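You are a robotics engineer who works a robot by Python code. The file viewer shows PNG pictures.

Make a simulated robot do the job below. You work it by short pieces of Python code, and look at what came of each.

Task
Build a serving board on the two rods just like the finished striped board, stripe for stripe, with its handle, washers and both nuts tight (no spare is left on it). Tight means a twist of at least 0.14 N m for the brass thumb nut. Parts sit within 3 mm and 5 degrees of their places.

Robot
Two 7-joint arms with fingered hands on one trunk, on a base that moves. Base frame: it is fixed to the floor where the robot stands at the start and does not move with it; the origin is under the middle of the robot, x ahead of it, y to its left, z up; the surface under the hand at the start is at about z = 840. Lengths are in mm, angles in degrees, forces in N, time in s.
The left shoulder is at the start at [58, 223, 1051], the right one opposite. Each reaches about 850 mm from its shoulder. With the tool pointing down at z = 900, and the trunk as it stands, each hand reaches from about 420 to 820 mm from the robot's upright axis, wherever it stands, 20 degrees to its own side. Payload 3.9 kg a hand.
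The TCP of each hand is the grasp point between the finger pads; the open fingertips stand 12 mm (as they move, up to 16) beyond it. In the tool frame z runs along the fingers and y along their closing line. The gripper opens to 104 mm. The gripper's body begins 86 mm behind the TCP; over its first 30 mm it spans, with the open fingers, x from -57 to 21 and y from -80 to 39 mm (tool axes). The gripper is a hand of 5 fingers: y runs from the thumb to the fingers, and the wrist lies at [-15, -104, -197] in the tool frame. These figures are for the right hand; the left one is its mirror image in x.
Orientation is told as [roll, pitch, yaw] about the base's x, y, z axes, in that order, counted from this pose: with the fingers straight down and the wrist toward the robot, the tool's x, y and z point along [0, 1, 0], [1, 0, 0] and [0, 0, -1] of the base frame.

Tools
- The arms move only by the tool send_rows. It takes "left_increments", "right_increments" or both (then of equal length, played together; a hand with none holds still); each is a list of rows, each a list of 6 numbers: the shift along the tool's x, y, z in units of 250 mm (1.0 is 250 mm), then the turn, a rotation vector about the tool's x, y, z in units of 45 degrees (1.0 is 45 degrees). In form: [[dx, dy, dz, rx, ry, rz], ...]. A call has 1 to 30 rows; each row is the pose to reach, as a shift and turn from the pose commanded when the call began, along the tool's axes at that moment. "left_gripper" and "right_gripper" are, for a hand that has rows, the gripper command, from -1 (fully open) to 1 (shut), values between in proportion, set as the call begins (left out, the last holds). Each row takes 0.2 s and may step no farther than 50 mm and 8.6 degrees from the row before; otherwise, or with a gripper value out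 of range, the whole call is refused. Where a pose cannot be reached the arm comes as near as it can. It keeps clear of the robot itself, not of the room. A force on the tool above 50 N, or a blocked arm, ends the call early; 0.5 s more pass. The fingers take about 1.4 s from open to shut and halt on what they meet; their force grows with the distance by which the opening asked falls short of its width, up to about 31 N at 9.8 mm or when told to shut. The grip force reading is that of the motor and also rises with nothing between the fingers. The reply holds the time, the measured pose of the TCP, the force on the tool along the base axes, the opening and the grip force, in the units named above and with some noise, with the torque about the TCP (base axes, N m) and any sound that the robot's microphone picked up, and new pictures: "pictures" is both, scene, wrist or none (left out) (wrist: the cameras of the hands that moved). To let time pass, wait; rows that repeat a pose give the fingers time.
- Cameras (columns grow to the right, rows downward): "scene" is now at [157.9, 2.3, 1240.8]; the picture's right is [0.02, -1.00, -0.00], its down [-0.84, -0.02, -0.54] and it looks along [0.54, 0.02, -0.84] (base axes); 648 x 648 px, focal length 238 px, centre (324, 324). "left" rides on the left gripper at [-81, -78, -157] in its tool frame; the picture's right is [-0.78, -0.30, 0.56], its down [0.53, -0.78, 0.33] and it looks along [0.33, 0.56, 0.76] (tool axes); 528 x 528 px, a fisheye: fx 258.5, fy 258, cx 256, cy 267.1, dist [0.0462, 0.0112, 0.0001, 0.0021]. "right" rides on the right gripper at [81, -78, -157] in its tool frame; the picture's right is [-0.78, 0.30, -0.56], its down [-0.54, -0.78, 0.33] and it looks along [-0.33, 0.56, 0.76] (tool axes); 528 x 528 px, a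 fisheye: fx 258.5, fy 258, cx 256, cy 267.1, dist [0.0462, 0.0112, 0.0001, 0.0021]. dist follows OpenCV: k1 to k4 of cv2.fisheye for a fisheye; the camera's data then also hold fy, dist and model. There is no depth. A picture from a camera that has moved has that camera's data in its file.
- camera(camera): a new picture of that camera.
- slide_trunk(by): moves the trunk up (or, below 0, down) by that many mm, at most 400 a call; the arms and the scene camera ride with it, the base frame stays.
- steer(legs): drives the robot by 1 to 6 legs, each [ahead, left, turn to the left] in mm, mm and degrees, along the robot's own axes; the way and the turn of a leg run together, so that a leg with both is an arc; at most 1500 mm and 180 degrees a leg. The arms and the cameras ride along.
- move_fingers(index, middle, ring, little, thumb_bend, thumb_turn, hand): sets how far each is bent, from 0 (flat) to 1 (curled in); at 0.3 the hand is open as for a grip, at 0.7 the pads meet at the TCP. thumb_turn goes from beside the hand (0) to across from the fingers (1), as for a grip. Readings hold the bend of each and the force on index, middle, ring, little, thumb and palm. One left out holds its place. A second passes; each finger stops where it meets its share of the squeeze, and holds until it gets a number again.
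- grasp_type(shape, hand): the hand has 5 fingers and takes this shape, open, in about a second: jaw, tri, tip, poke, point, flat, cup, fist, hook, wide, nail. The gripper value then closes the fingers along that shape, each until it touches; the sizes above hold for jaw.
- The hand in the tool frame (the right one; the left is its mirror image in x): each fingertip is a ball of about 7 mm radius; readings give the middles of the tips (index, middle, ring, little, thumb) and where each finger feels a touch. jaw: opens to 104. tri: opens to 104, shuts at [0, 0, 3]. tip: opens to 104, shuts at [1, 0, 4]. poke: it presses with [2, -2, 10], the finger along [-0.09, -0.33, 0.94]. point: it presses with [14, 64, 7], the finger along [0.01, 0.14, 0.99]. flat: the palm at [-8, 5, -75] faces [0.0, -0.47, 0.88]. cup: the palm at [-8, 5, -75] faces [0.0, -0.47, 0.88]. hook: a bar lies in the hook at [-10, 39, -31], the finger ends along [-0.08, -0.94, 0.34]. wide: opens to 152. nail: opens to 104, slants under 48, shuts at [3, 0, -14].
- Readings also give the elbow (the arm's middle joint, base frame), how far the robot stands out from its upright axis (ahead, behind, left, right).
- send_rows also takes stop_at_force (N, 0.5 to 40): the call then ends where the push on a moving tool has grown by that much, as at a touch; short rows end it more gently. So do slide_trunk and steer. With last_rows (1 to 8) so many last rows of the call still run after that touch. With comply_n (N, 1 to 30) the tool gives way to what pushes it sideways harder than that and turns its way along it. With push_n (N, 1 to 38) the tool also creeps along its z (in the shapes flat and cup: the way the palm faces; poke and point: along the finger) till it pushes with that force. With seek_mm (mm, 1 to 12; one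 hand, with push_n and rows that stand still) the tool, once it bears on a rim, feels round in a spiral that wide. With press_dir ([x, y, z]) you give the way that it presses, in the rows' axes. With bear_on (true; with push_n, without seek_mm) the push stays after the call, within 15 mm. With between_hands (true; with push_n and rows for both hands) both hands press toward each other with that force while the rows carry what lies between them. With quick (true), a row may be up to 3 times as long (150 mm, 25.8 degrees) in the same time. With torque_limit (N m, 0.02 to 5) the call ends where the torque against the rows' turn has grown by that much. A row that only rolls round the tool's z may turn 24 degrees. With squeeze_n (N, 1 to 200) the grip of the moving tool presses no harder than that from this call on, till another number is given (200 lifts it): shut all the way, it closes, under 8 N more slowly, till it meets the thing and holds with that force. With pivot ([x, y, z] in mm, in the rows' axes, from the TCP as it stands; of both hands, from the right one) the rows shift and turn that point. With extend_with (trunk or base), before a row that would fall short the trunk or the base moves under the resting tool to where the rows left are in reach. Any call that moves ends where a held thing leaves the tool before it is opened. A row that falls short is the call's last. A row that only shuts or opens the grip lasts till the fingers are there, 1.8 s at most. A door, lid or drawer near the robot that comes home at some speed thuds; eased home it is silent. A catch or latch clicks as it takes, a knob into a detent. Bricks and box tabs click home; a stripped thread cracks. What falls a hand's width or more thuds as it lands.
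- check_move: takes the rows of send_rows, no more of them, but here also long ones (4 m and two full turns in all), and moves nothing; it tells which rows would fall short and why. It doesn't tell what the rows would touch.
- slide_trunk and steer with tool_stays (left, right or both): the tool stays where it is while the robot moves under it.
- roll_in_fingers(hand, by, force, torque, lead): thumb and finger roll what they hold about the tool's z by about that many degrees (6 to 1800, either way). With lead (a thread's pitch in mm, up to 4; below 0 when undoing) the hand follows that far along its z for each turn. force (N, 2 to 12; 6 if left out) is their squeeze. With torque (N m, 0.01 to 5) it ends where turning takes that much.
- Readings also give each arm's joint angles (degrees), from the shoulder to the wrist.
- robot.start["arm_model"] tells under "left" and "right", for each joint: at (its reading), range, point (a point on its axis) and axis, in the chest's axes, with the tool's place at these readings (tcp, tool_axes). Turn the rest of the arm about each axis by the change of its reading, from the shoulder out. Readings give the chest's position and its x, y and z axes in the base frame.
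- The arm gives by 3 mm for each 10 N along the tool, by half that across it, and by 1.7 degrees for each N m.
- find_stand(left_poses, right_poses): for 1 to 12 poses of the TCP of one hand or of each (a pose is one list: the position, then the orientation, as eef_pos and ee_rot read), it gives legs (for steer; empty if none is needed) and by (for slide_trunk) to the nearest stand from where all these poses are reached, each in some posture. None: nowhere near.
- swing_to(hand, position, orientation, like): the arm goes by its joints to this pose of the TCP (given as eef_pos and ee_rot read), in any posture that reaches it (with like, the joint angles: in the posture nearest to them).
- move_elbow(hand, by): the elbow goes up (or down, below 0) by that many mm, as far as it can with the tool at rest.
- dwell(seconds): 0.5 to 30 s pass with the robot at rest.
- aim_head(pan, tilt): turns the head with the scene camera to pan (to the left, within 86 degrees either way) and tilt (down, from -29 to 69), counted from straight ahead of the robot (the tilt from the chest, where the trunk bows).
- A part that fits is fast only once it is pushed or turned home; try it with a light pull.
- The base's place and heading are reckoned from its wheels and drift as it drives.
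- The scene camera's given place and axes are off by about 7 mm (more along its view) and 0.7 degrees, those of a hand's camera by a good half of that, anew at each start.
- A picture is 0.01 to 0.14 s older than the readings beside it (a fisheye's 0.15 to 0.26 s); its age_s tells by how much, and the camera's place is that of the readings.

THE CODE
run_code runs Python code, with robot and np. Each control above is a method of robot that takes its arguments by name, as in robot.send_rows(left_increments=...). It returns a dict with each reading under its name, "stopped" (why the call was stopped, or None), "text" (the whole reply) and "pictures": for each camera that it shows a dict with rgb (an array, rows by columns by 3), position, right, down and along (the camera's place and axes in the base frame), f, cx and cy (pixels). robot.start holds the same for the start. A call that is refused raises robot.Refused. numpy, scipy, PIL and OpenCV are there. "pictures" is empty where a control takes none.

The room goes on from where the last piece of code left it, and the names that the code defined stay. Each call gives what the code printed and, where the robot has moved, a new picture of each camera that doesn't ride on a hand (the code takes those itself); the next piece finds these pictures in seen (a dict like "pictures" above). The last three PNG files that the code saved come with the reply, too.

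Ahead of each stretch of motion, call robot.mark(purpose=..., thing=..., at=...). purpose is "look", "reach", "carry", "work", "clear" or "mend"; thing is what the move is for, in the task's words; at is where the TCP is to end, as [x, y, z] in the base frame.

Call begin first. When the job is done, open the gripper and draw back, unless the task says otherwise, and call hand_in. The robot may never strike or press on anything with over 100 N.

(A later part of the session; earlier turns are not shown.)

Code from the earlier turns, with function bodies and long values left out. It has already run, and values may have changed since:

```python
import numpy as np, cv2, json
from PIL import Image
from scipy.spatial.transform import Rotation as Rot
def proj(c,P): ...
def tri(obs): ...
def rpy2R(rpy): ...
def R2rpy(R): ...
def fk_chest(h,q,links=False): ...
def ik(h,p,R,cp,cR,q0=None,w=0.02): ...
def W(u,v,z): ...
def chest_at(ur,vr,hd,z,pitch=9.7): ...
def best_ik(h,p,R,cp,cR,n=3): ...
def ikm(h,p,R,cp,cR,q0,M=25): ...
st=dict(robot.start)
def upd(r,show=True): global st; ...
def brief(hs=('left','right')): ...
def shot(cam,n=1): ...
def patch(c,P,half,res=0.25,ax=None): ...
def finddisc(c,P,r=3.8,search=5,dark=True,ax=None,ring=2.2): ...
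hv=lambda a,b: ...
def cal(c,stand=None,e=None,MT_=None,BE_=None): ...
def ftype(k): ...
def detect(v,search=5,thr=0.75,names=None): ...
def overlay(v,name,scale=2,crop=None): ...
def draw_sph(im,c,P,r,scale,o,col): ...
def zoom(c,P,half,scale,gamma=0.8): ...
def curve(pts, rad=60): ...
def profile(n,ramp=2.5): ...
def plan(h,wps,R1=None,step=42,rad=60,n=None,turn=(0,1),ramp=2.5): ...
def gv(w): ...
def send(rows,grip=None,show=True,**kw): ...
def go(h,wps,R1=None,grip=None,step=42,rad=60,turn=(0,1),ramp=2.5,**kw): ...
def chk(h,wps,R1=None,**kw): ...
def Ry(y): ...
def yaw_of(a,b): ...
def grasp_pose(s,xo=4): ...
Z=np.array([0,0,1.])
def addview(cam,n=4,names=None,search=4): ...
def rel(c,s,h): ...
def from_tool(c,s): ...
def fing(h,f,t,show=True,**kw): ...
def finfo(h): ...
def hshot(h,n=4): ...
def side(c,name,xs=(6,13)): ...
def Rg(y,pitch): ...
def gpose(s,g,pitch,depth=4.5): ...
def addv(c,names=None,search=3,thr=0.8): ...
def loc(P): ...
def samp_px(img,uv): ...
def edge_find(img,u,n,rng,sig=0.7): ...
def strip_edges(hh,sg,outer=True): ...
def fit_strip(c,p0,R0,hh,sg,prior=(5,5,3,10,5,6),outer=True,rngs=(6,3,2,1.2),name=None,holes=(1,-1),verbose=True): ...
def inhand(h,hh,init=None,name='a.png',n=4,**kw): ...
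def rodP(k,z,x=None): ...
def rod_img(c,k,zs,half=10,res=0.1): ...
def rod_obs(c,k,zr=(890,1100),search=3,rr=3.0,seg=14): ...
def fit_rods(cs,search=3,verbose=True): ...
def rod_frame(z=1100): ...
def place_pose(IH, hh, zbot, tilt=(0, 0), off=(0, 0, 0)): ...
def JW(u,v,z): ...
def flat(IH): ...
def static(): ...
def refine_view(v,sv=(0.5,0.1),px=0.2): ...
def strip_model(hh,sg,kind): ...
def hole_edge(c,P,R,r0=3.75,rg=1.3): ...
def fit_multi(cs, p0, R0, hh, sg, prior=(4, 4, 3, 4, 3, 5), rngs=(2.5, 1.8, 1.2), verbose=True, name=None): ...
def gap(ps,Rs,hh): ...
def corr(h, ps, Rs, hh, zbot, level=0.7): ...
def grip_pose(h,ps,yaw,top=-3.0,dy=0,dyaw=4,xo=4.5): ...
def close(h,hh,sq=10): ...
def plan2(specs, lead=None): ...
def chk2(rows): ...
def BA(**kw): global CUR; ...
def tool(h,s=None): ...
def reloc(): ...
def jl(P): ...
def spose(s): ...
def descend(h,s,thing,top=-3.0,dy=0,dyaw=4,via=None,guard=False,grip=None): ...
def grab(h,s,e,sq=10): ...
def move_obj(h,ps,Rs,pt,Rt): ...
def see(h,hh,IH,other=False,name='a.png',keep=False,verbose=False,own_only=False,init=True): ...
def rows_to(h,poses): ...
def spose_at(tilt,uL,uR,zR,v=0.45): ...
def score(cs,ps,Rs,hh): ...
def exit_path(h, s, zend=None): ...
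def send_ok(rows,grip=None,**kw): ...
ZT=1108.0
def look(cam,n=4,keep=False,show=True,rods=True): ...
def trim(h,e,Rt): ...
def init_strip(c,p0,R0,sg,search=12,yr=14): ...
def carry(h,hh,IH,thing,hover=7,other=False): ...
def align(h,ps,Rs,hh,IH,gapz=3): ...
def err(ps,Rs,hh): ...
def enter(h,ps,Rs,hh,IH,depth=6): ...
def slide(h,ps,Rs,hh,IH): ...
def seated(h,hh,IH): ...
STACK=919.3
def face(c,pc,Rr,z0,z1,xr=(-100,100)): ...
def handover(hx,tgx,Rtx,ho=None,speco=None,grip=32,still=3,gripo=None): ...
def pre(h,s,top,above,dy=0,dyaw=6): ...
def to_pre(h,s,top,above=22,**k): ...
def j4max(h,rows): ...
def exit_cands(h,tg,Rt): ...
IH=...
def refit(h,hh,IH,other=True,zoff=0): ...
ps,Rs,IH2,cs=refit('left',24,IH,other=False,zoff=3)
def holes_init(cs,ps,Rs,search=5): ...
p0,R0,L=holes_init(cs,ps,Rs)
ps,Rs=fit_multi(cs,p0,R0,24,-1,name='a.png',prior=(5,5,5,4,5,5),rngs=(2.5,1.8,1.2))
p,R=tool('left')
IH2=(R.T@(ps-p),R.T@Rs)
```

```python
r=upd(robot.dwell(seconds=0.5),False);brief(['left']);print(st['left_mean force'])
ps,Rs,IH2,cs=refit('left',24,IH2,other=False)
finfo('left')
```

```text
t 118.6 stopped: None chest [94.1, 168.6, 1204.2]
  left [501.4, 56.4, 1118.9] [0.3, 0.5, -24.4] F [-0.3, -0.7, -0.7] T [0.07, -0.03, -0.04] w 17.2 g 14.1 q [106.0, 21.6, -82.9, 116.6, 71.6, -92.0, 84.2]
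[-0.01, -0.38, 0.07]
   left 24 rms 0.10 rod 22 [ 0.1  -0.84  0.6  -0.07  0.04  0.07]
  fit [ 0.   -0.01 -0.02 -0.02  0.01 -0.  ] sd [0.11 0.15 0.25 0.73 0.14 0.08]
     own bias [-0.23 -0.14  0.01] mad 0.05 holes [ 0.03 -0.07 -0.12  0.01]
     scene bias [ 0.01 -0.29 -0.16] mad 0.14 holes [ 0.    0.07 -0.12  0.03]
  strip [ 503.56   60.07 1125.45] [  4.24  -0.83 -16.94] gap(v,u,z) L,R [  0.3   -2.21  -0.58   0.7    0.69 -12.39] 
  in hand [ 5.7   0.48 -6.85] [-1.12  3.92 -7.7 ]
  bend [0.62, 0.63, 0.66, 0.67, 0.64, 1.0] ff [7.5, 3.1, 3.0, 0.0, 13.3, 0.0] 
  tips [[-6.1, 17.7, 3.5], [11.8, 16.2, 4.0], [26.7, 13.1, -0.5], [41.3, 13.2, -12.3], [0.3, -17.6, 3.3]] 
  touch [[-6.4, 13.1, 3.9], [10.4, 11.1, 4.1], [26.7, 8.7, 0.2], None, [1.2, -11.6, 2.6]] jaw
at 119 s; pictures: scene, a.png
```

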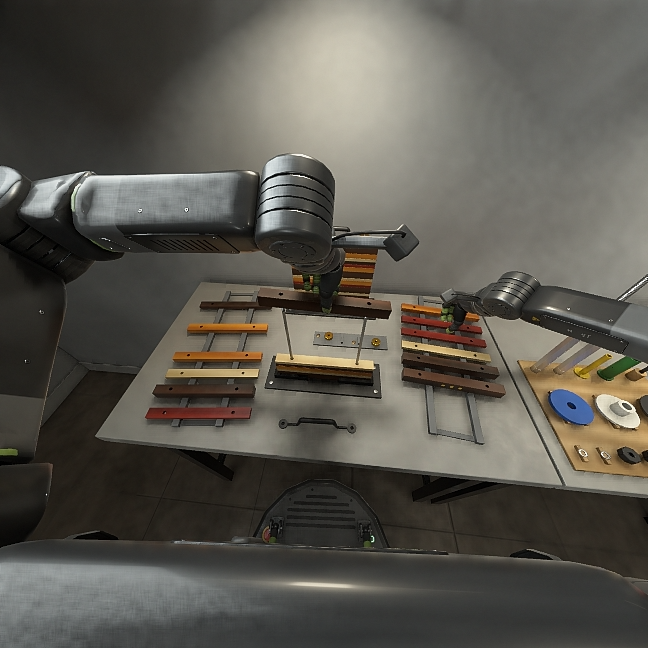

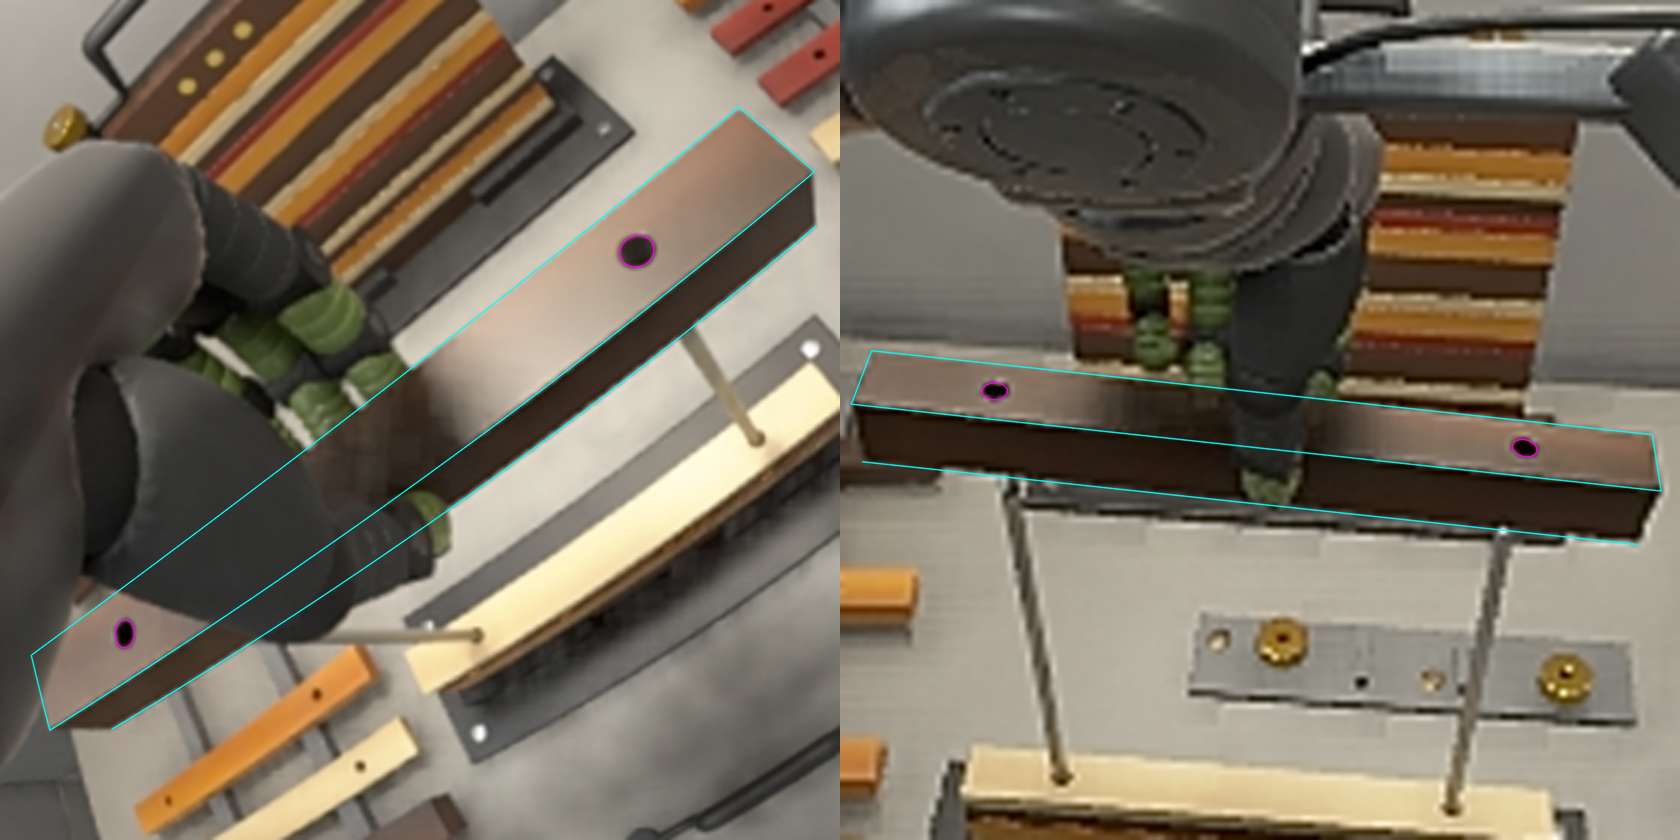

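```python
def swing(h,ps,Rs,hh,eng,extra=1.25,up=0.8,level=0.0):
    g=gap(ps,Rs,hh);i=0 if eng=='R' else 1;m,y=rod_frame();Rj=Ry(y)
    s_=-1 if eng=='R' else 1
    piv=ps+Rs@[s_*80,0,hh];B=ps+Rs@[-s_*80,0,hh]
    tgt=B-Rj@[0,g[i,1]*extra,0]
    a=np.arctan2(*(tgt-piv)[1::-1])-np.arctan2(*(B-piv)[1::-1]);dR=Rot.from_rotvec(Z*a).as_matrix()
    p,R=tool(h);sh=-Rj@[g[:,0].mean(),g[1-i,1]*.6,0]
    return piv+dR@(p-piv)+up*Z+sh,dR@R,np.degrees(a)
IH=IH2
p1,R1_,a=swing('left',ps,Rs,24,'R');print(p1-tool('left')[0],a)
robot.mark(purpose='mend',thing='thick dark strip (stripe 5)',at=p1.round(1).tolist())
rows=plan('left',[p1],R1_,n=2,ramp=1);r=send({'left':rows+[rows[-1]]*3})
ps,Rs,IH,cs=refit('left',24,IH,other=False)
```

```text
[ 0.66 -0.69  0.8 ] -0.9926972276105229
t 119.6 stopped: None chest [94.2, 168.9, 1204.2]
  left [504.4, 54.6, 1120.0] [0.2, 0.7, -25.4] F [0.2, 0.5, -0.5] T [0.01, -0.01, -0.02] w 17.2 g 14.0 q [105.8, 21.8, -82.6, 116.3, 71.7, -91.3, 83.0]
  >> ["left joints allow a turn about the tool's z of: [220.0, -130.0]"]
   left 25 rms 0.13 rod 18 [ 0.28  0.7  -0.36  0.04  0.16 -0.07]
  fit [ 0.    0.01  0.   -0.01 -0.    0.01] sd [0.1  0.14 0.22 0.81 0.13 0.08]
     own bias [-0.08 -0.27 -0.07] mad 0.06 holes [ 0.05 -0.05  0.02 -0.03]
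     scene bias [-0.05 -0.04  0.05] mad 0.11 holes [ 0.02 -0.11 -0.05 -0.1 ]
  strip [ 505.37   59.09 1125.94] [  1.54  -0.28 -17.86] gap(v,u,z) L,R [-1.    0.97 -3.89 -1.    1.17 -8.2 ] 
  in hand [ 6.08  0.59 -6.32] [-0.91  1.48 -7.74]
at 120 s; pictures: scene, a.png
```

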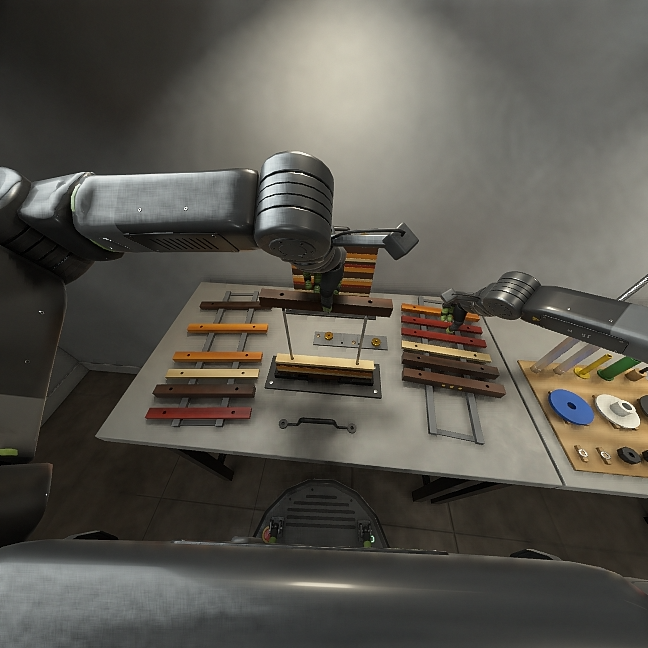

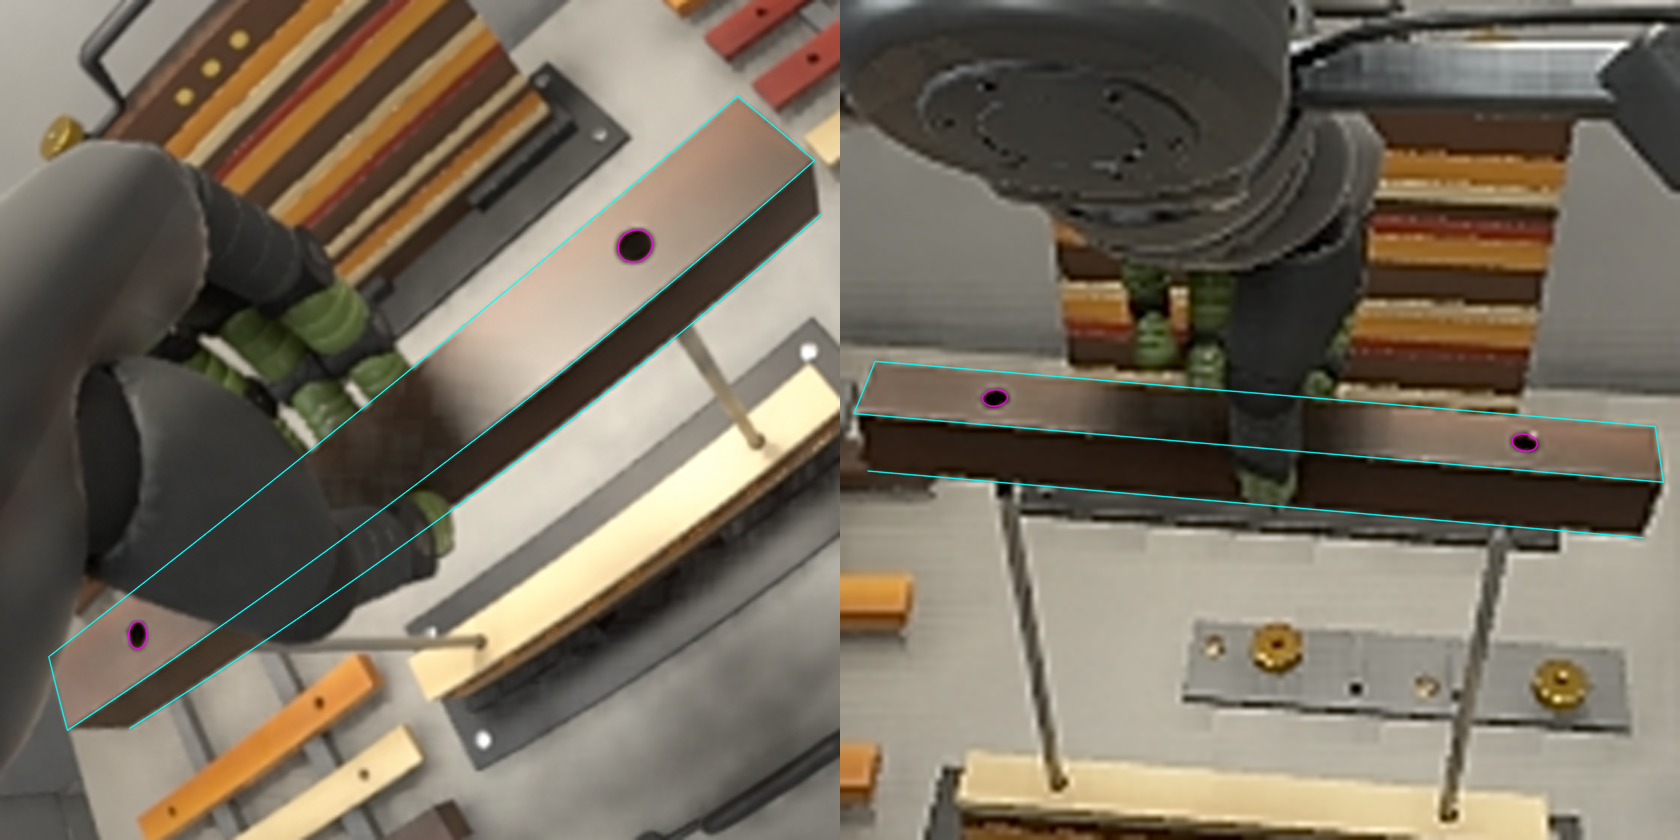

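```python
def slide(h,ps,Rs,hh,IH,thing=None):
    zb=(ps+Rs[:,2]*hh)[2];dz=zb-STACK
    p,R=corr(h,ps,Rs,hh,zb,level=0.7);p0,R0=tool(h);p=p0+(p-p0)*[.7,.7,1]
    if thing: robot.mark(purpose='carry',thing=thing,at=(p-dz*Z).round(1).tolist())
    if dz>16:
        n1=min(3,int((dz-7)//10));zs=list(10.*np.arange(1,n1+1));rest=dz-7-10*n1
        if rest>1:
            n=1
            while np.diff(np.r_[0,profile(n,1.6)]).max()*rest>22: n+=1
            zs+=list(10*n1+rest*profile(n,1.6))
        r=send({h:rows_to(h,[(p-z*Z,R) for z in zs])})
        if r['stopped'] or abs(st[h+'_wrist_force'][2])>3.5: print('CHECK');return None
        dz=7
    p,R=tool(h);r=go(h,[p-(dz+7)*Z],step=4,ramp=1,stop_at_force=2.5)
    ps,Rs=seated(h,hh,IH);return ps,Rs
res=slide('left',ps,Rs,24,IH,'thick dark strip (stripe 5)');finfo('left')
```

```text
t 122.2 stopped: None chest [93.0, 168.3, 1207.5]
  left [502.0, 57.1, 945.1] [-0.9, 0.5, -25.4] F [0.3, 0.6, -1.1] T [-0.02, 0.0, -0.04] w 17.2 g 13.7 q [87.4, 22.6, -99.0, 119.9, 44.9, -81.7, 92.6]
  >> ["left joints allow a turn about the tool's z of: [240.0, -100.0]"]
t 123.6 stopped: stopped in row 5 (left hand): the force on the tool changed by as much as was asked; the commanded pose now lies on the row's line, as far along as the tool got chest [92.7, 168.4, 1207.5]
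  left [502.8, 57.6, 935.8] [-0.9, 0.6, -25.4] F [-0.6, 0.3, 0.1] T [0.01, 0.06, -0.01] w 16.3 g 14.4 q [86.5, 22.5, -99.4, 119.5, 43.8, -81.3, 92.6]
  >> ["left joints allow a turn about the tool's z of: [240.0, -90.0]", "stopped in row 5 (left hand): the force on the tool changed by as much as was asked; the commanded pose now lies on the row's line, as far along as the tool got"]
   left 19 rms 0.12 rod 0 [-0.06 -0.76 -1.03  0.08 -0.07  0.02]
  seated top 943.3 expected 943.3 [  0.54  -0.57 -17.7 ] TCP z 937.1 in hand [ 5.71  0.57 -6.33]
  bend [0.62, 0.64, 0.65, 0.67, 0.64, 1.0] ff [8.0, 3.4, 2.3, 0.0, 13.7, 0.0] 
  tips [[-5.0, 17.2, 4.3], [11.8, 16.2, 4.0], [26.6, 14.0, 0.4], [41.3, 13.2, -12.3], [0.3, -17.6, 3.3]] 
  touch [[-7.1, 13.3, 3.8], [11.5, 11.6, 3.9], [27.3, 9.7, 0.0], None, [0.1, -12.2, 2.5]] jaw
at 124 s; pictures: scene, a.png
```

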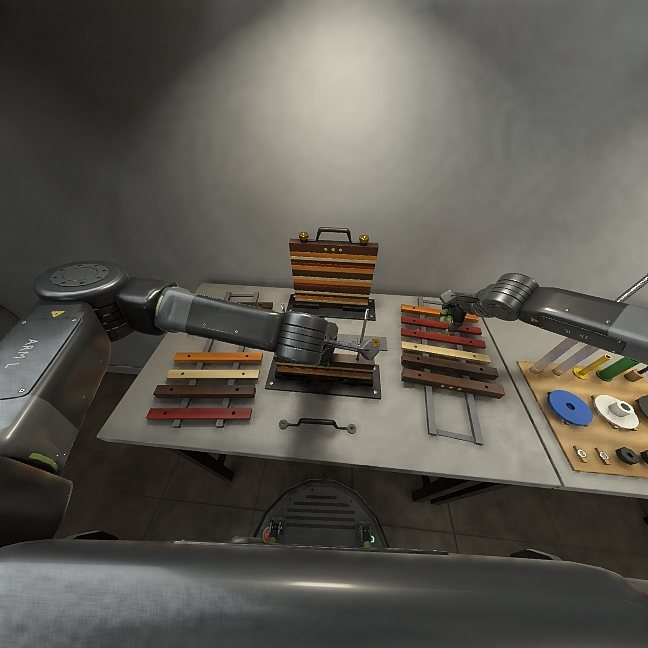

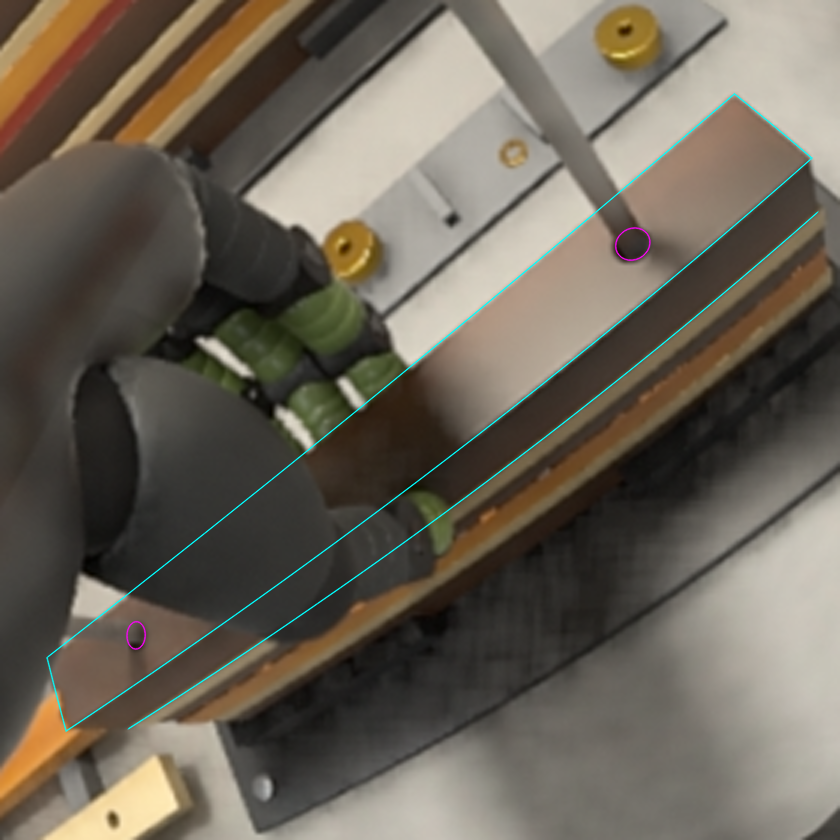

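```python
STACK=943.3
tgl,Rtl=pre('left','L4',-4.5,55)
robot.mark(purpose='clear',thing='thick dark strip (stripe 5)',at=tgl.round(1).tolist())
sp=to_pre('right','R6',-2.2,above=18,dy=2.2)
r=handover('left',tgl,Rtl,'right',sp,grip=32)
c=look('right');p,R=tool('right');ps6,y6=spose('R6');print(R.T@(ps6-p),R2rpy(R),y6)
im,o=zoom(c,ps6,130,3);Image.fromarray(im).save('a.png')
```

```text
exit path 0 22
t 129.7 stopped: None chest [92.7, 169.7, 1206.6]
  left [622.2, 331.9, 919.4] [-0.1, 0.3, -18.8] F [0.8, 0.4, -0.1] T [-0.05, 0.0, -0.03] w 30.6 g 0.0 q [77.9, 70.7, -92.0, 119.7, 47.9, -56.0, 57.9]
  right [548.5, -303.6, 880.4] [0.2, 0.0, -18.5] F [0.9, -0.3, 0.2] T [-0.02, 0.0, 0.01] w 29.3 g 0.1 q [88.0, 61.3, -109.2, 95.6, -127.7, 43.2, -120.5]
  >> ["left joints allow a turn about the tool's z of: [210.0, -120.0]", "right joints allow a turn about the tool's z of: [150.0, -20.0]"]
   right 9 rms 0.16 rod 0 [ 0.29  0.17  1.69  0.02 -0.    0.05]
[-5.75  1.66 16.42] [  0.23  -0.03 -18.68] -24.541870713556047
at 130 s; pictures: scene, a.png
```

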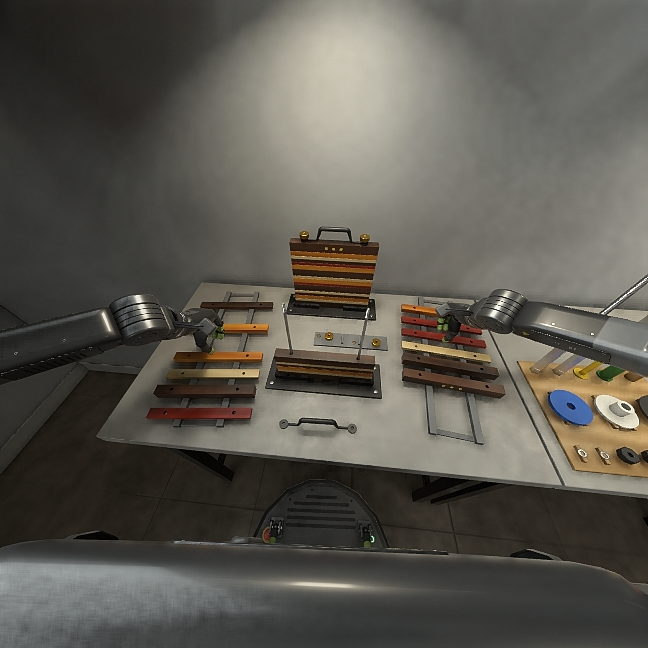

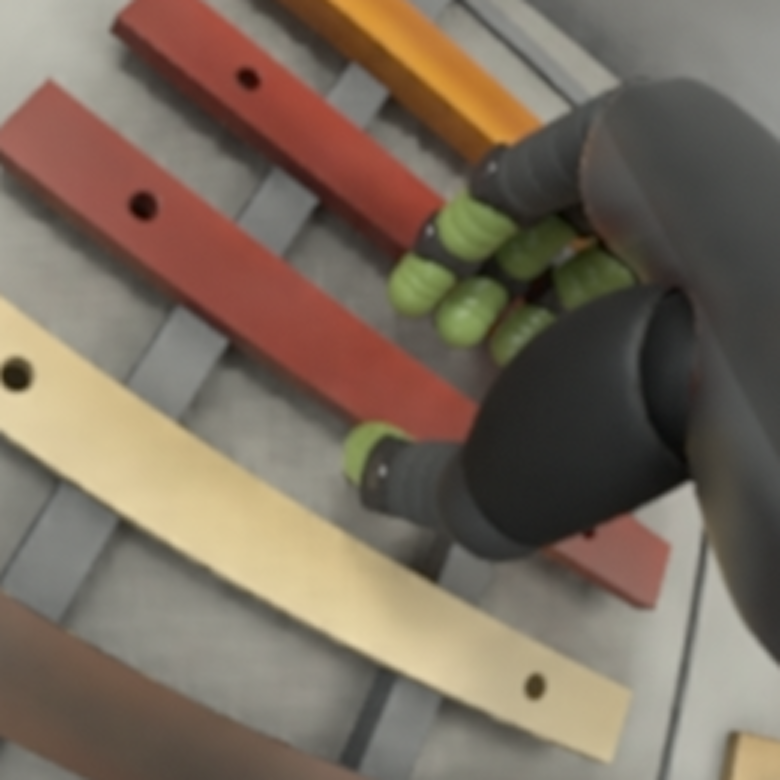

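```python
e,tg,Rt=descend('right','R6','red strip (stripe 6)',top=-2.2,dy=2.4,dyaw=6,guard=True)
```

```text
t 131.2 stopped: None chest [92.6, 169.8, 1206.6]
  right [547.6, -304.6, 860.6] [-0.3, -0.1, -18.6] F [0.0, -0.6, 0.3] T [-0.03, 0.01, -0.01] w 29.5 g 0.0 q [85.6, 60.3, -109.4, 94.3, -130.5, 41.8, -118.6]
  >> ["right joints allow a turn about the tool's z of: [150.0, -20.0]"]
  bend [0.58, 0.59, 0.58, 0.58, 0.59, 1.0] ff [0.0, 0.4, 0.1, 0.1, 0.1, 0.0] 
  tips [[6.4, 22.3, 3.7], [-11.0, 22.5, 3.1], [-26.9, 23.0, 0.0], [-41.3, 24.4, -12.1], [0.3, -22.7, 3.0]] 
  touch [None, [-11.2, 42.1, -0.6], None, None, None] jaw
   right 8 rms 0.21 rod 0 [ 0.49  0.61  0.92  0.04 -0.01 -0.07]
  off target (x,y,z tool) [-0.19 -0.45  0.58] [-0.1  -0.31  0.14]
at 131 s; pictures: scene
```

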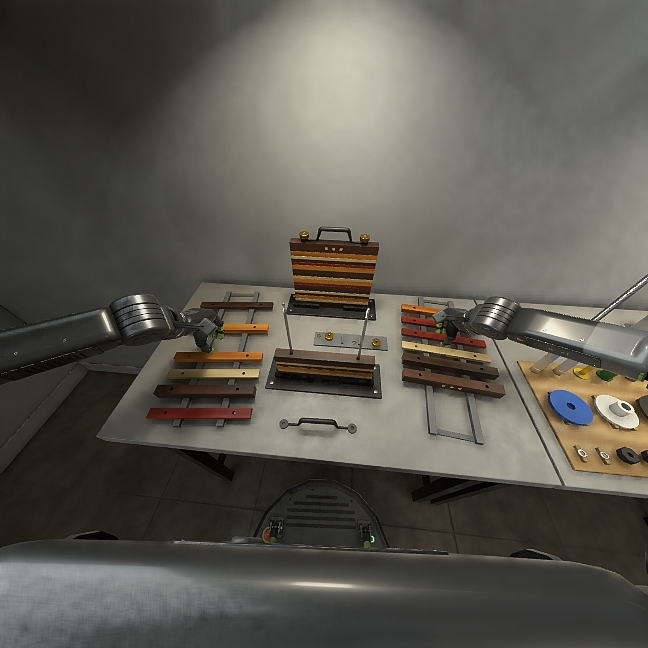

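```python
ps,Rs,IH=grab('right','R6',e,sq=13)
```

```text
t 132.1 stopped: None chest [92.6, 169.8, 1206.6]
  right [547.7, -304.6, 860.7] [-0.3, -0.1, -18.6] F [0.4, -0.3, 0.2] T [0.0, -0.01, 0.0] w 20.6 g 11.2 q [85.6, 60.3, -109.4, 94.2, -130.4, 41.8, -118.7]
  >> ["right joints allow a turn about the tool's z of: [150.0, -20.0]"]
  bend [0.63, 0.64, 0.66, 0.67, 0.61, 1.0] ff [0.3, 0.6, 1.0, 0.0, 1.6, 0.0] 
  tips [[6.7, 17.2, 4.7], [-11.1, 14.7, 3.6], [-27.1, 12.1, 0.5], [-42.7, 13.4, -12.2], [1.2, -21.2, 3.2]] 
  touch [None, [-10.7, 8.1, 4.1], [-27.0, 6.4, 0.6], None, [0.5, -14.1, 3.3]] jaw
   right 7 rms 0.26 rod 0 [ 0.56  0.21  1.32  0.06 -0.01 -0.08]
  strip [ 543.43 -310.45  862.67] [ -0.09  -1.19 -23.32] gap(v,u,z) L,R [-341.89  158.63 -255.06 -341.25  143.57 -254.79] 
  in hand [-4.52 -1.2  -2.65] [-1.05  0.17  4.67]
at 132 s; pictures: scene, a.png
```

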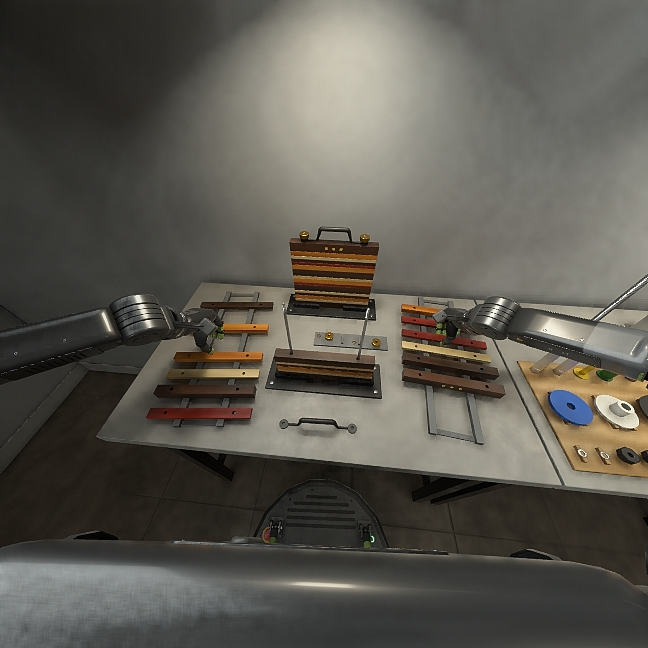

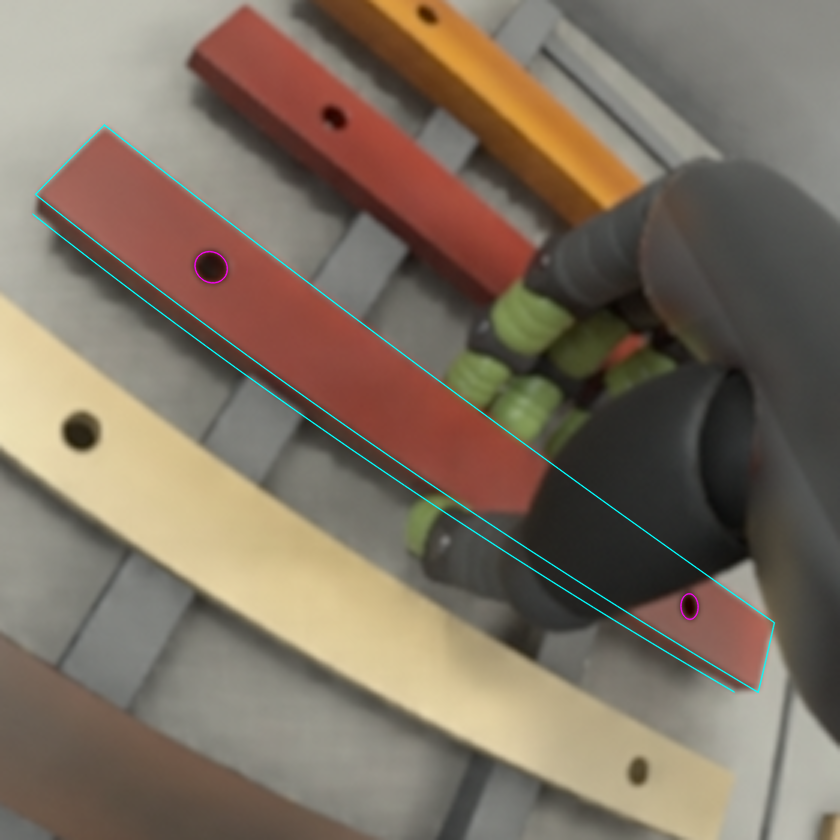

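```python
r=send({'right':[[0]*6]*3});finfo('right')
ps,Rs,IH=see('right',9.6,IH,own_only=True)
```

```text
t 132.9 stopped: None chest [92.6, 169.8, 1206.6]
  right [547.4, -304.5, 860.6] [-0.3, -0.1, -18.6] F [0.0, -0.1, 0.5] T [0.03, -0.05, 0.02] w 18.5 g 12.5 q [85.6, 60.4, -109.4, 94.3, -130.5, 41.8, -118.6]
  >> ["right joints allow a turn about the tool's z of: [150.0, -20.0]"]
  bend [0.63, 0.64, 0.66, 0.67, 0.62, 1.0] ff [7.4, 2.7, 2.1, 0.0, 12.1, 0.0] 
  tips [[5.9, 15.7, 5.1], [-10.8, 15.1, 3.2], [-28.4, 11.8, 0.8], [-42.7, 13.4, -12.2], [1.5, -18.2, 3.1]] 
  touch [[7.3, 12.6, 4.3], [-10.9, 8.9, 3.5], [-26.8, 7.3, 0.6], None, [-0.2, -13.1, 3.5]] jaw
   right 6 rms 0.15 rod 0 [ 0.71  0.07  1.5   0.07 -0.01 -0.09]
  strip [ 544.16 -310.47  862.69] [ -0.15  -0.83 -27.12] gap(v,u,z) L,R [-342.37  164.52 -255.11 -340.38  138.95 -254.7 ] 
  in hand [-4.21 -0.44 -2.78] [-0.68  0.1   8.47]
at 133 s; pictures: scene, a.png
```

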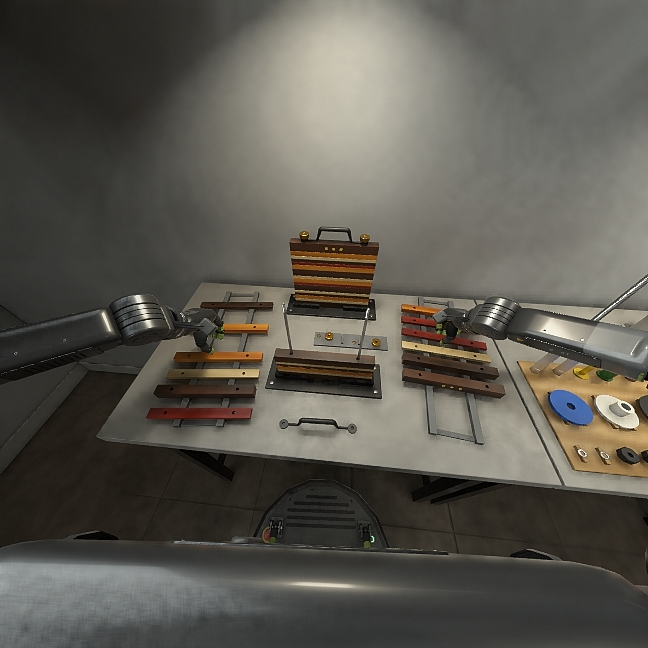

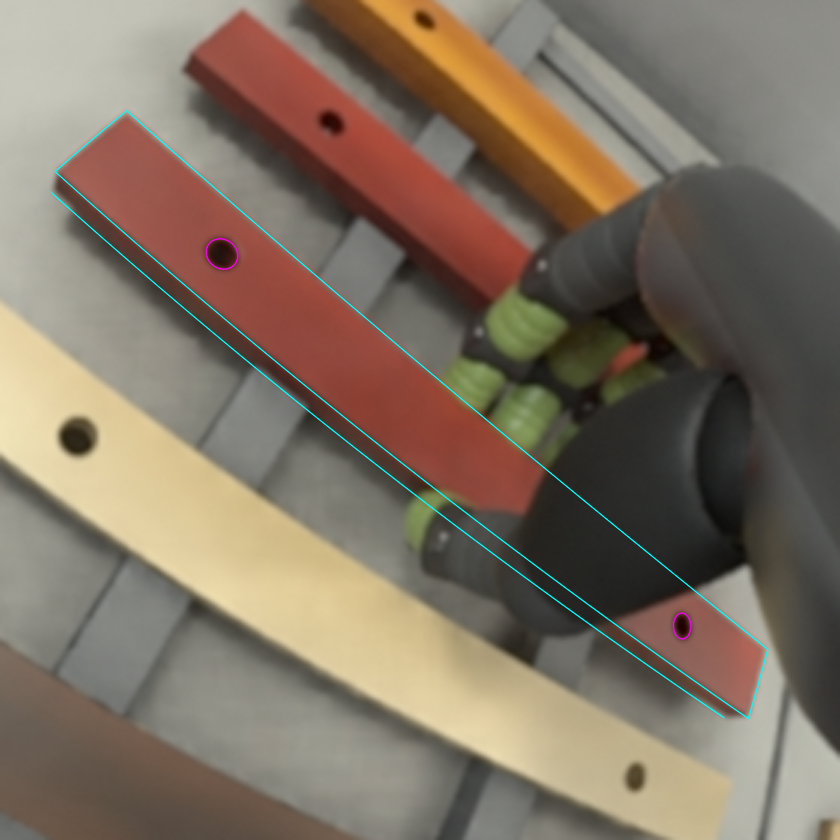

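```python
def enter(h,ps,Rs,hh,IH,depth=6):
    g=gap(ps,Rs,hh);p1,R1_=corr(h,ps,Rs,hh,ZT+max(1.5,g[:,2].mean()-1.5),level=0.5);p,R=tool(h)
    p2=p1.copy();p2[2]=p[2]-(g[:,2].mean()+depth)
    rows=rows_to(h,[(p1,R1_)]+[(p1+(p2-p1)*f,R1_) for f in np.linspace(0,1,int(np.ceil((p1[2]-p2[2])/4.5))+1)[1:]])
    r=send({h:rows+[rows[-1]]*2},stop_at_force=2.2)
    ps,Rs,IH2,cs=refit(h,hh,IH,other=False)
    dt=np.degrees(Rot.from_matrix(IH[1].T@IH2[1]).as_rotvec())[1];g=gap(ps,Rs,hh)
    ok=(not r['stopped']) and abs(dt)<1.3 and g[:,2].max()<-2;print('  ENTER ok' if ok else '  ENTER NOT OK','dtilt',round(dt,2))
    return ps,Rs,IH2,ok
def thread(h,ps,Rs,hh,IH,tol=0.8):
    ok=False
    for i in range(2):
        if err(ps,Rs,hh)>=tol or gap(ps,Rs,hh)[:,2].mean()>5.5 and err(ps,Rs,hh)>=0.6: ps,Rs,IH=align(h,ps,Rs,hh,IH);print('err',err(ps,Rs,hh))
    if err(ps,Rs,hh)<1.0: ps,Rs,IH,ok=enter(h,ps,Rs,hh,IH)
    return ps,Rs,IH,ok
ps,Rs,IH=carry('right',9.6,IH,'red strip (stripe 6)')
```

```text
t 137.9 stopped: None chest [94.6, 171.4, 1207.5]
  right [507.5, 66.5, 1121.5] [-0.1, 0.0, -9.0] F [-0.3, 0.5, -0.4] T [0.01, -0.03, -0.02] w 18.4 g 13.0 q [116.4, 22.1, -93.8, 116.7, -103.7, 84.3, -88.9]
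  >> ["right joints allow a turn about the tool's z of: [310.0, -60.0]"]
  bend [0.64, 0.64, 0.66, 0.67, 0.62, 1.0] ff [7.7, 3.0, 1.7, 0.0, 12.4, 0.0] 
  tips [[5.9, 15.7, 5.1], [-10.5, 15.5, 4.3], [-27.0, 13.2, 0.2], [-42.7, 13.4, -12.2], [0.3, -17.7, 2.7]] 
  touch [[6.3, 12.5, 3.6], [-9.9, 9.7, 4.0], [-27.0, 7.9, 0.4], None, [-0.3, -13.4, 2.2]] jaw
   right 18 rms 0.11 rod 17 [ 0.85 -0.5   0.53  0.06  0.01  0.02]
   scene 25 rms 0.10 rod 18 [-0.17 -0.06  0.06 -0.    0.02 -0.02]
  fit [-0.05  0.12  0.34  0.2  -0.04 -0.76] sd [0.1  0.16 0.26 1.09 0.15 0.09]
     own bias [-0.03 -1.03  0.02] mad 0.09 holes [-0.03  0.05 -0.03 -0.02]
     scene bias [-0.02 -0.36 -0.01] mad 0.18 holes [-0.18 -0.08 -0.19 -0.02]
  strip [ 506.24   60.74 1124.25] [  0.02  -0.55 -15.86] gap(v,u,z) L,R [ 0.18 -1.52  6.68  0.21  4.24  6.62] 
  in hand [-4.51 -0.36 -2.44] [-0.48  0.07  6.71]
at 138 s; pictures: scene, a.png
```

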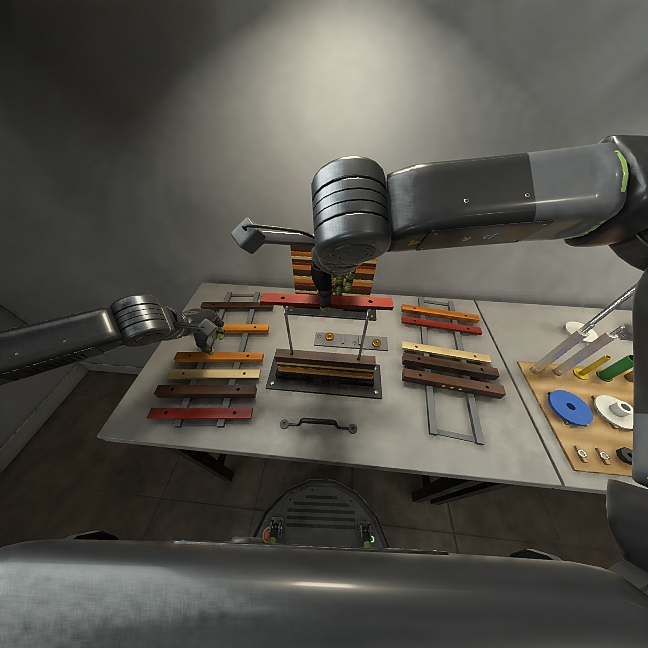

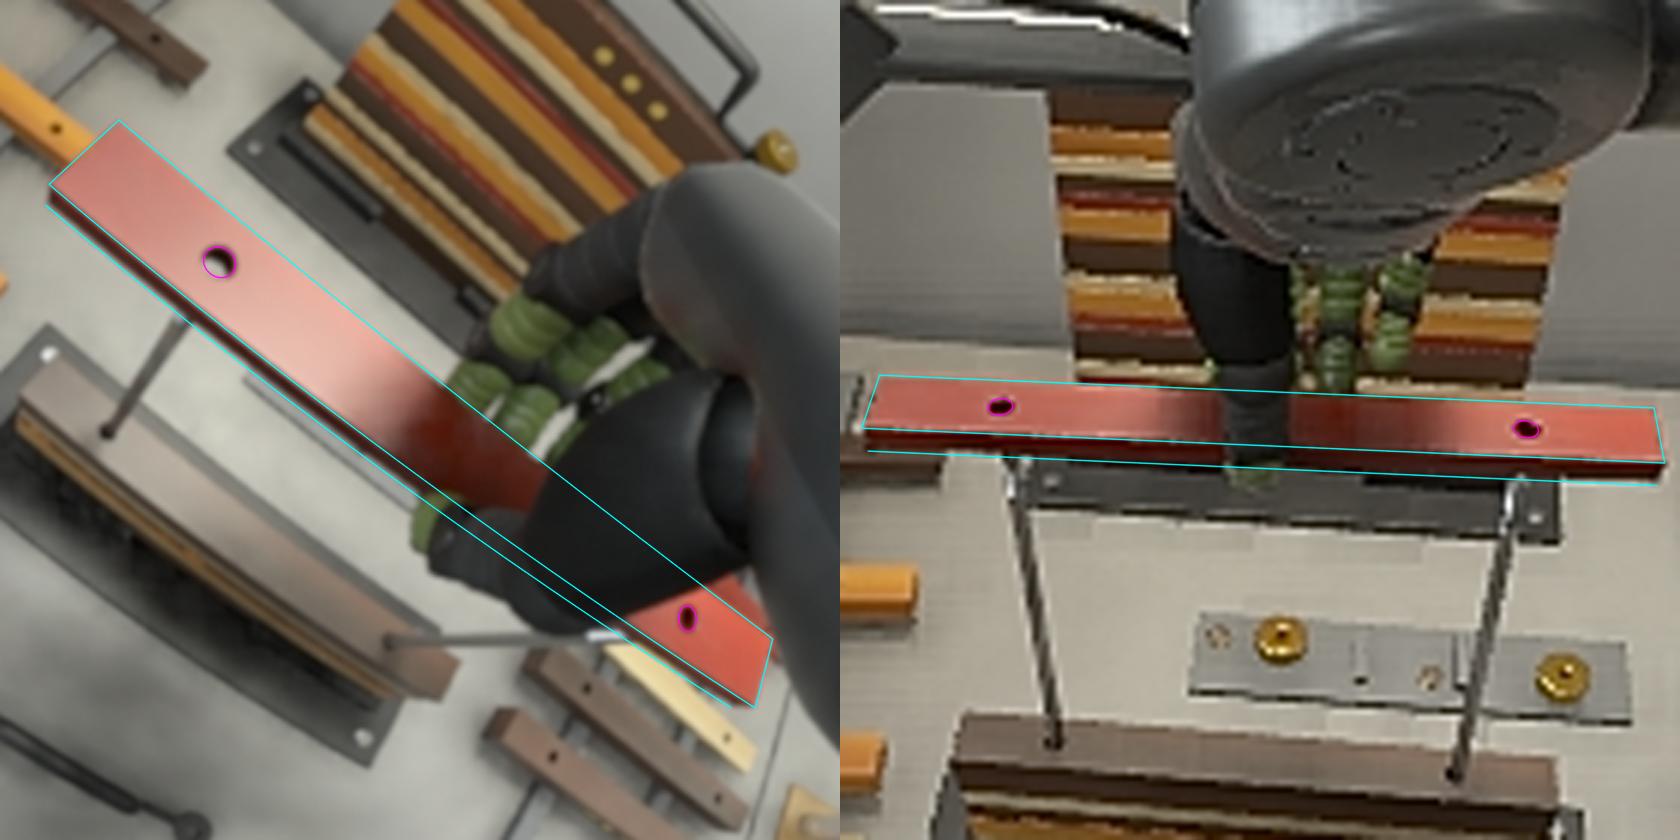

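```python
ps,Rs,IH,ok=thread('right',ps,Rs,9.6,IH)
```

```text
right 18 rms 0.10 rod 16 [-0.23 -0.12  0.3  -0.05  0.09 -0.06]
  strip [ 504.49   59.82 1120.45] [ -0.03  -0.51 -17.86] gap(v,u,z) L,R [-1.2  -0.12  2.81 -1.27  0.07  2.89] 
  in hand [-4.44 -0.47 -2.61] [-1.01  0.09  6.69]
err 1.2678331788353638
   right 19 rms 0.13 rod 17 [ 0.05  0.12 -0.32 -0.03  0.06 -0.09]
  strip [ 504.9    60.93 1121.34] [  0.02  -0.24 -17.8 ] gap(v,u,z) L,R [-0.   -0.19  3.77 -0.07  0.15  3.71] 
  in hand [-4.45 -0.44 -2.57] [-0.75  0.14  6.68]
err 0.19416980507451984
t 140.9 stopped: None chest [93.0, 172.3, 1205.8]
  right [504.8, 65.8, 1108.8] [-0.2, 0.5, -11.3] F [0.4, 0.1, 1.0] T [-0.09, -0.01, 0.0] w 18.5 g 13.1 q [116.5, 20.8, -95.5, 117.0, -103.8, 84.7, -85.2]
  >> ["right joints allow a turn about the tool's z of: [300.0, -60.0]"]
   right 18 rms 0.13 rod 15 [ 0.12 -2.02 -0.29 -0.13  0.01  0.05]
  fit [ 0.01  0.01  0.02  0.08 -0.02  0.01] sd [0.22 0.19 0.37 1.21 0.19 0.11]
     own bias [-0.02 -1.15 -0.02] mad 0.07 holes [-0.18 -0.02]
     scene bias [-0.12 -0.31  0.28] mad 0.15 holes [ 0.02 -0.13]
  strip [ 503.55   61.64 1112.31] [ -3.11   0.25 -18.57] gap(v,u,z) L,R [-0.4  -0.73 -9.61 -0.22 -2.49 -0.95] 
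  in hand [-4.29 -0.41 -2.62] [-0.13 -2.83  7.  ]
  ENTER NOT OK dtilt -3.0
at 141 s; pictures: scene, a.png
```

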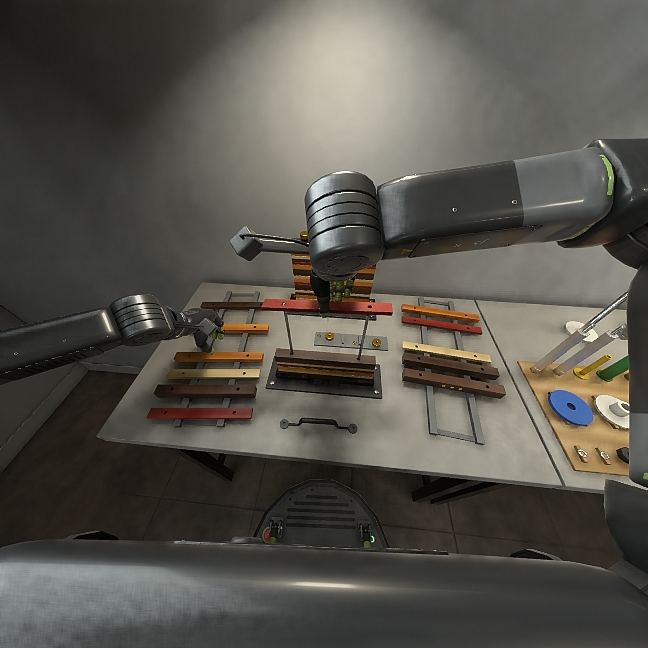

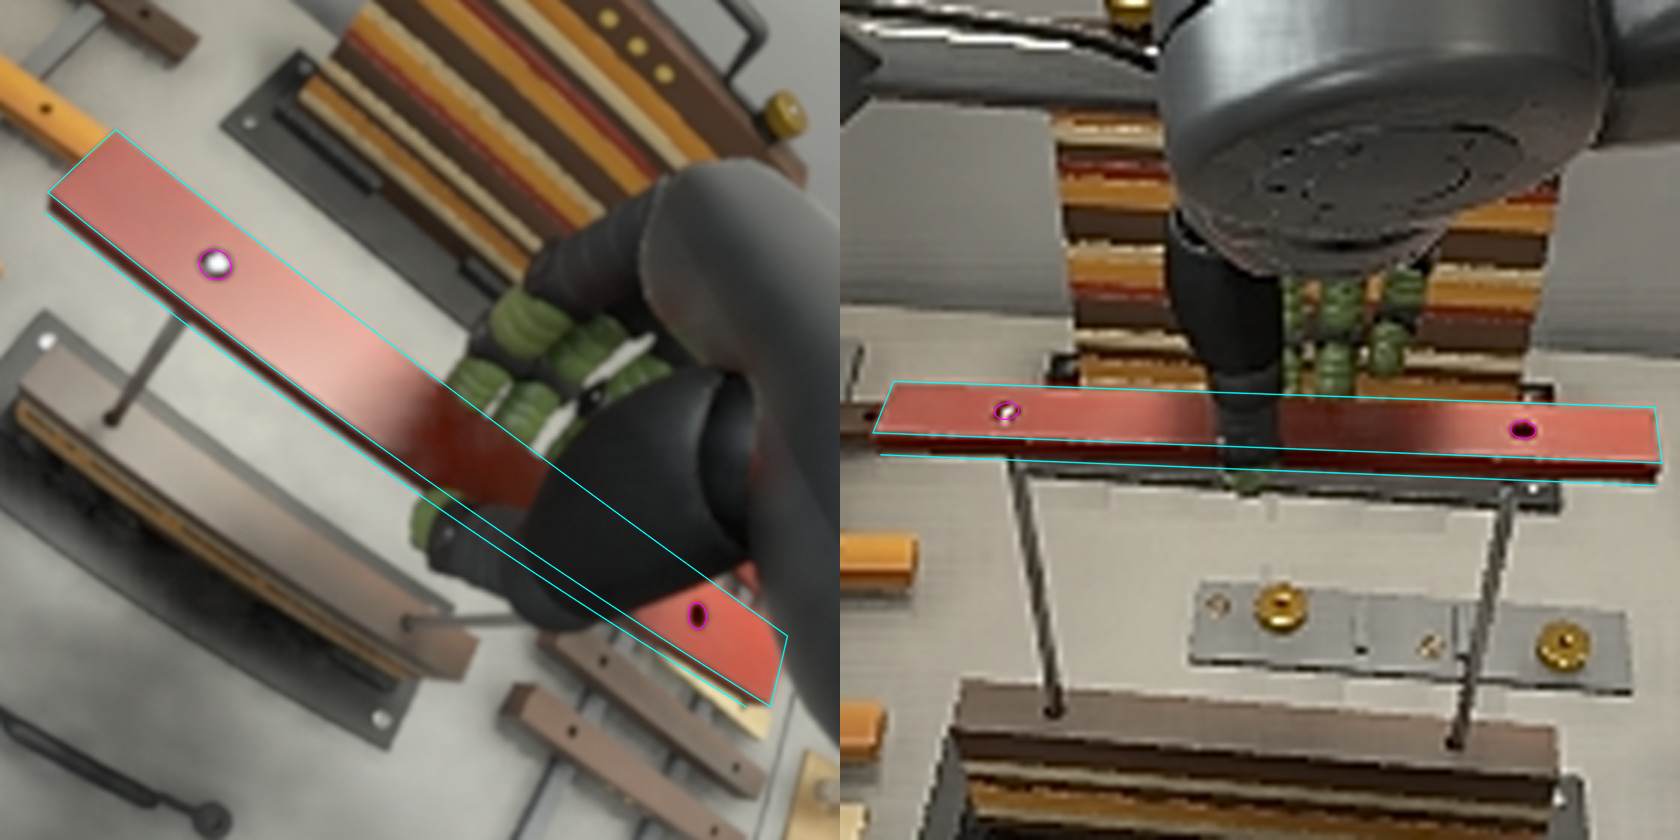

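```python
def mend(h,ps,Rs,hh,IH,thing,extra=1.1):
    g=gap(ps,Rs,hh);eng='L' if g[0,2]<g[1,2] else 'R'
    p1,R1_,a=swing(h,ps,Rs,hh,eng,extra=extra,up=0.3);print(eng,p1-tool(h)[0],a)
    robot.mark(purpose='work',thing=thing,at=p1.round(1).tolist())
    rows=plan(h,[p1],R1_,n=2,ramp=1);r=send({h:rows+[rows[-1]]*3},show=False)
    ps,Rs,IH,cs=refit(h,hh,IH,other=False);g=gap(ps,Rs,hh)
    return ps,Rs,IH,g[:,2].max()<-2.2
ps,Rs,IH,ok=mend('right',ps,Rs,9.6,IH,'red strip (stripe 6)');print(ok)
```

```text
L [ 1.73 -0.24  0.3 ] 0.9816334318955445
   right 17 rms 0.08 rod 18 [-0.41  0.01  0.06 -0.02  0.06 -0.04]
  fit [ 0.01 -0.01 -0.01 -0.12 -0.    0.  ] sd [0.21 0.17 0.26 1.25 0.19 0.11]
     own bias [-0.2  -0.93  0.02] mad 0.08 holes [-0.03  0.04]
     scene bias [-0.1  -0.42  0.02] mad 0.14 holes [-0.01  0.04]
  strip [ 504.09   60.99 1112.43] [ -0.62  -1.05 -18.  ] gap(v,u,z) L,R [-0.31 -0.55 -6.03 -0.37 -0.8  -4.29] 
  in hand [-4.19 -0.58 -2.8 ] [-1.6  -0.68  7.35]
True
at 142 s; pictures: scene, a.png
```

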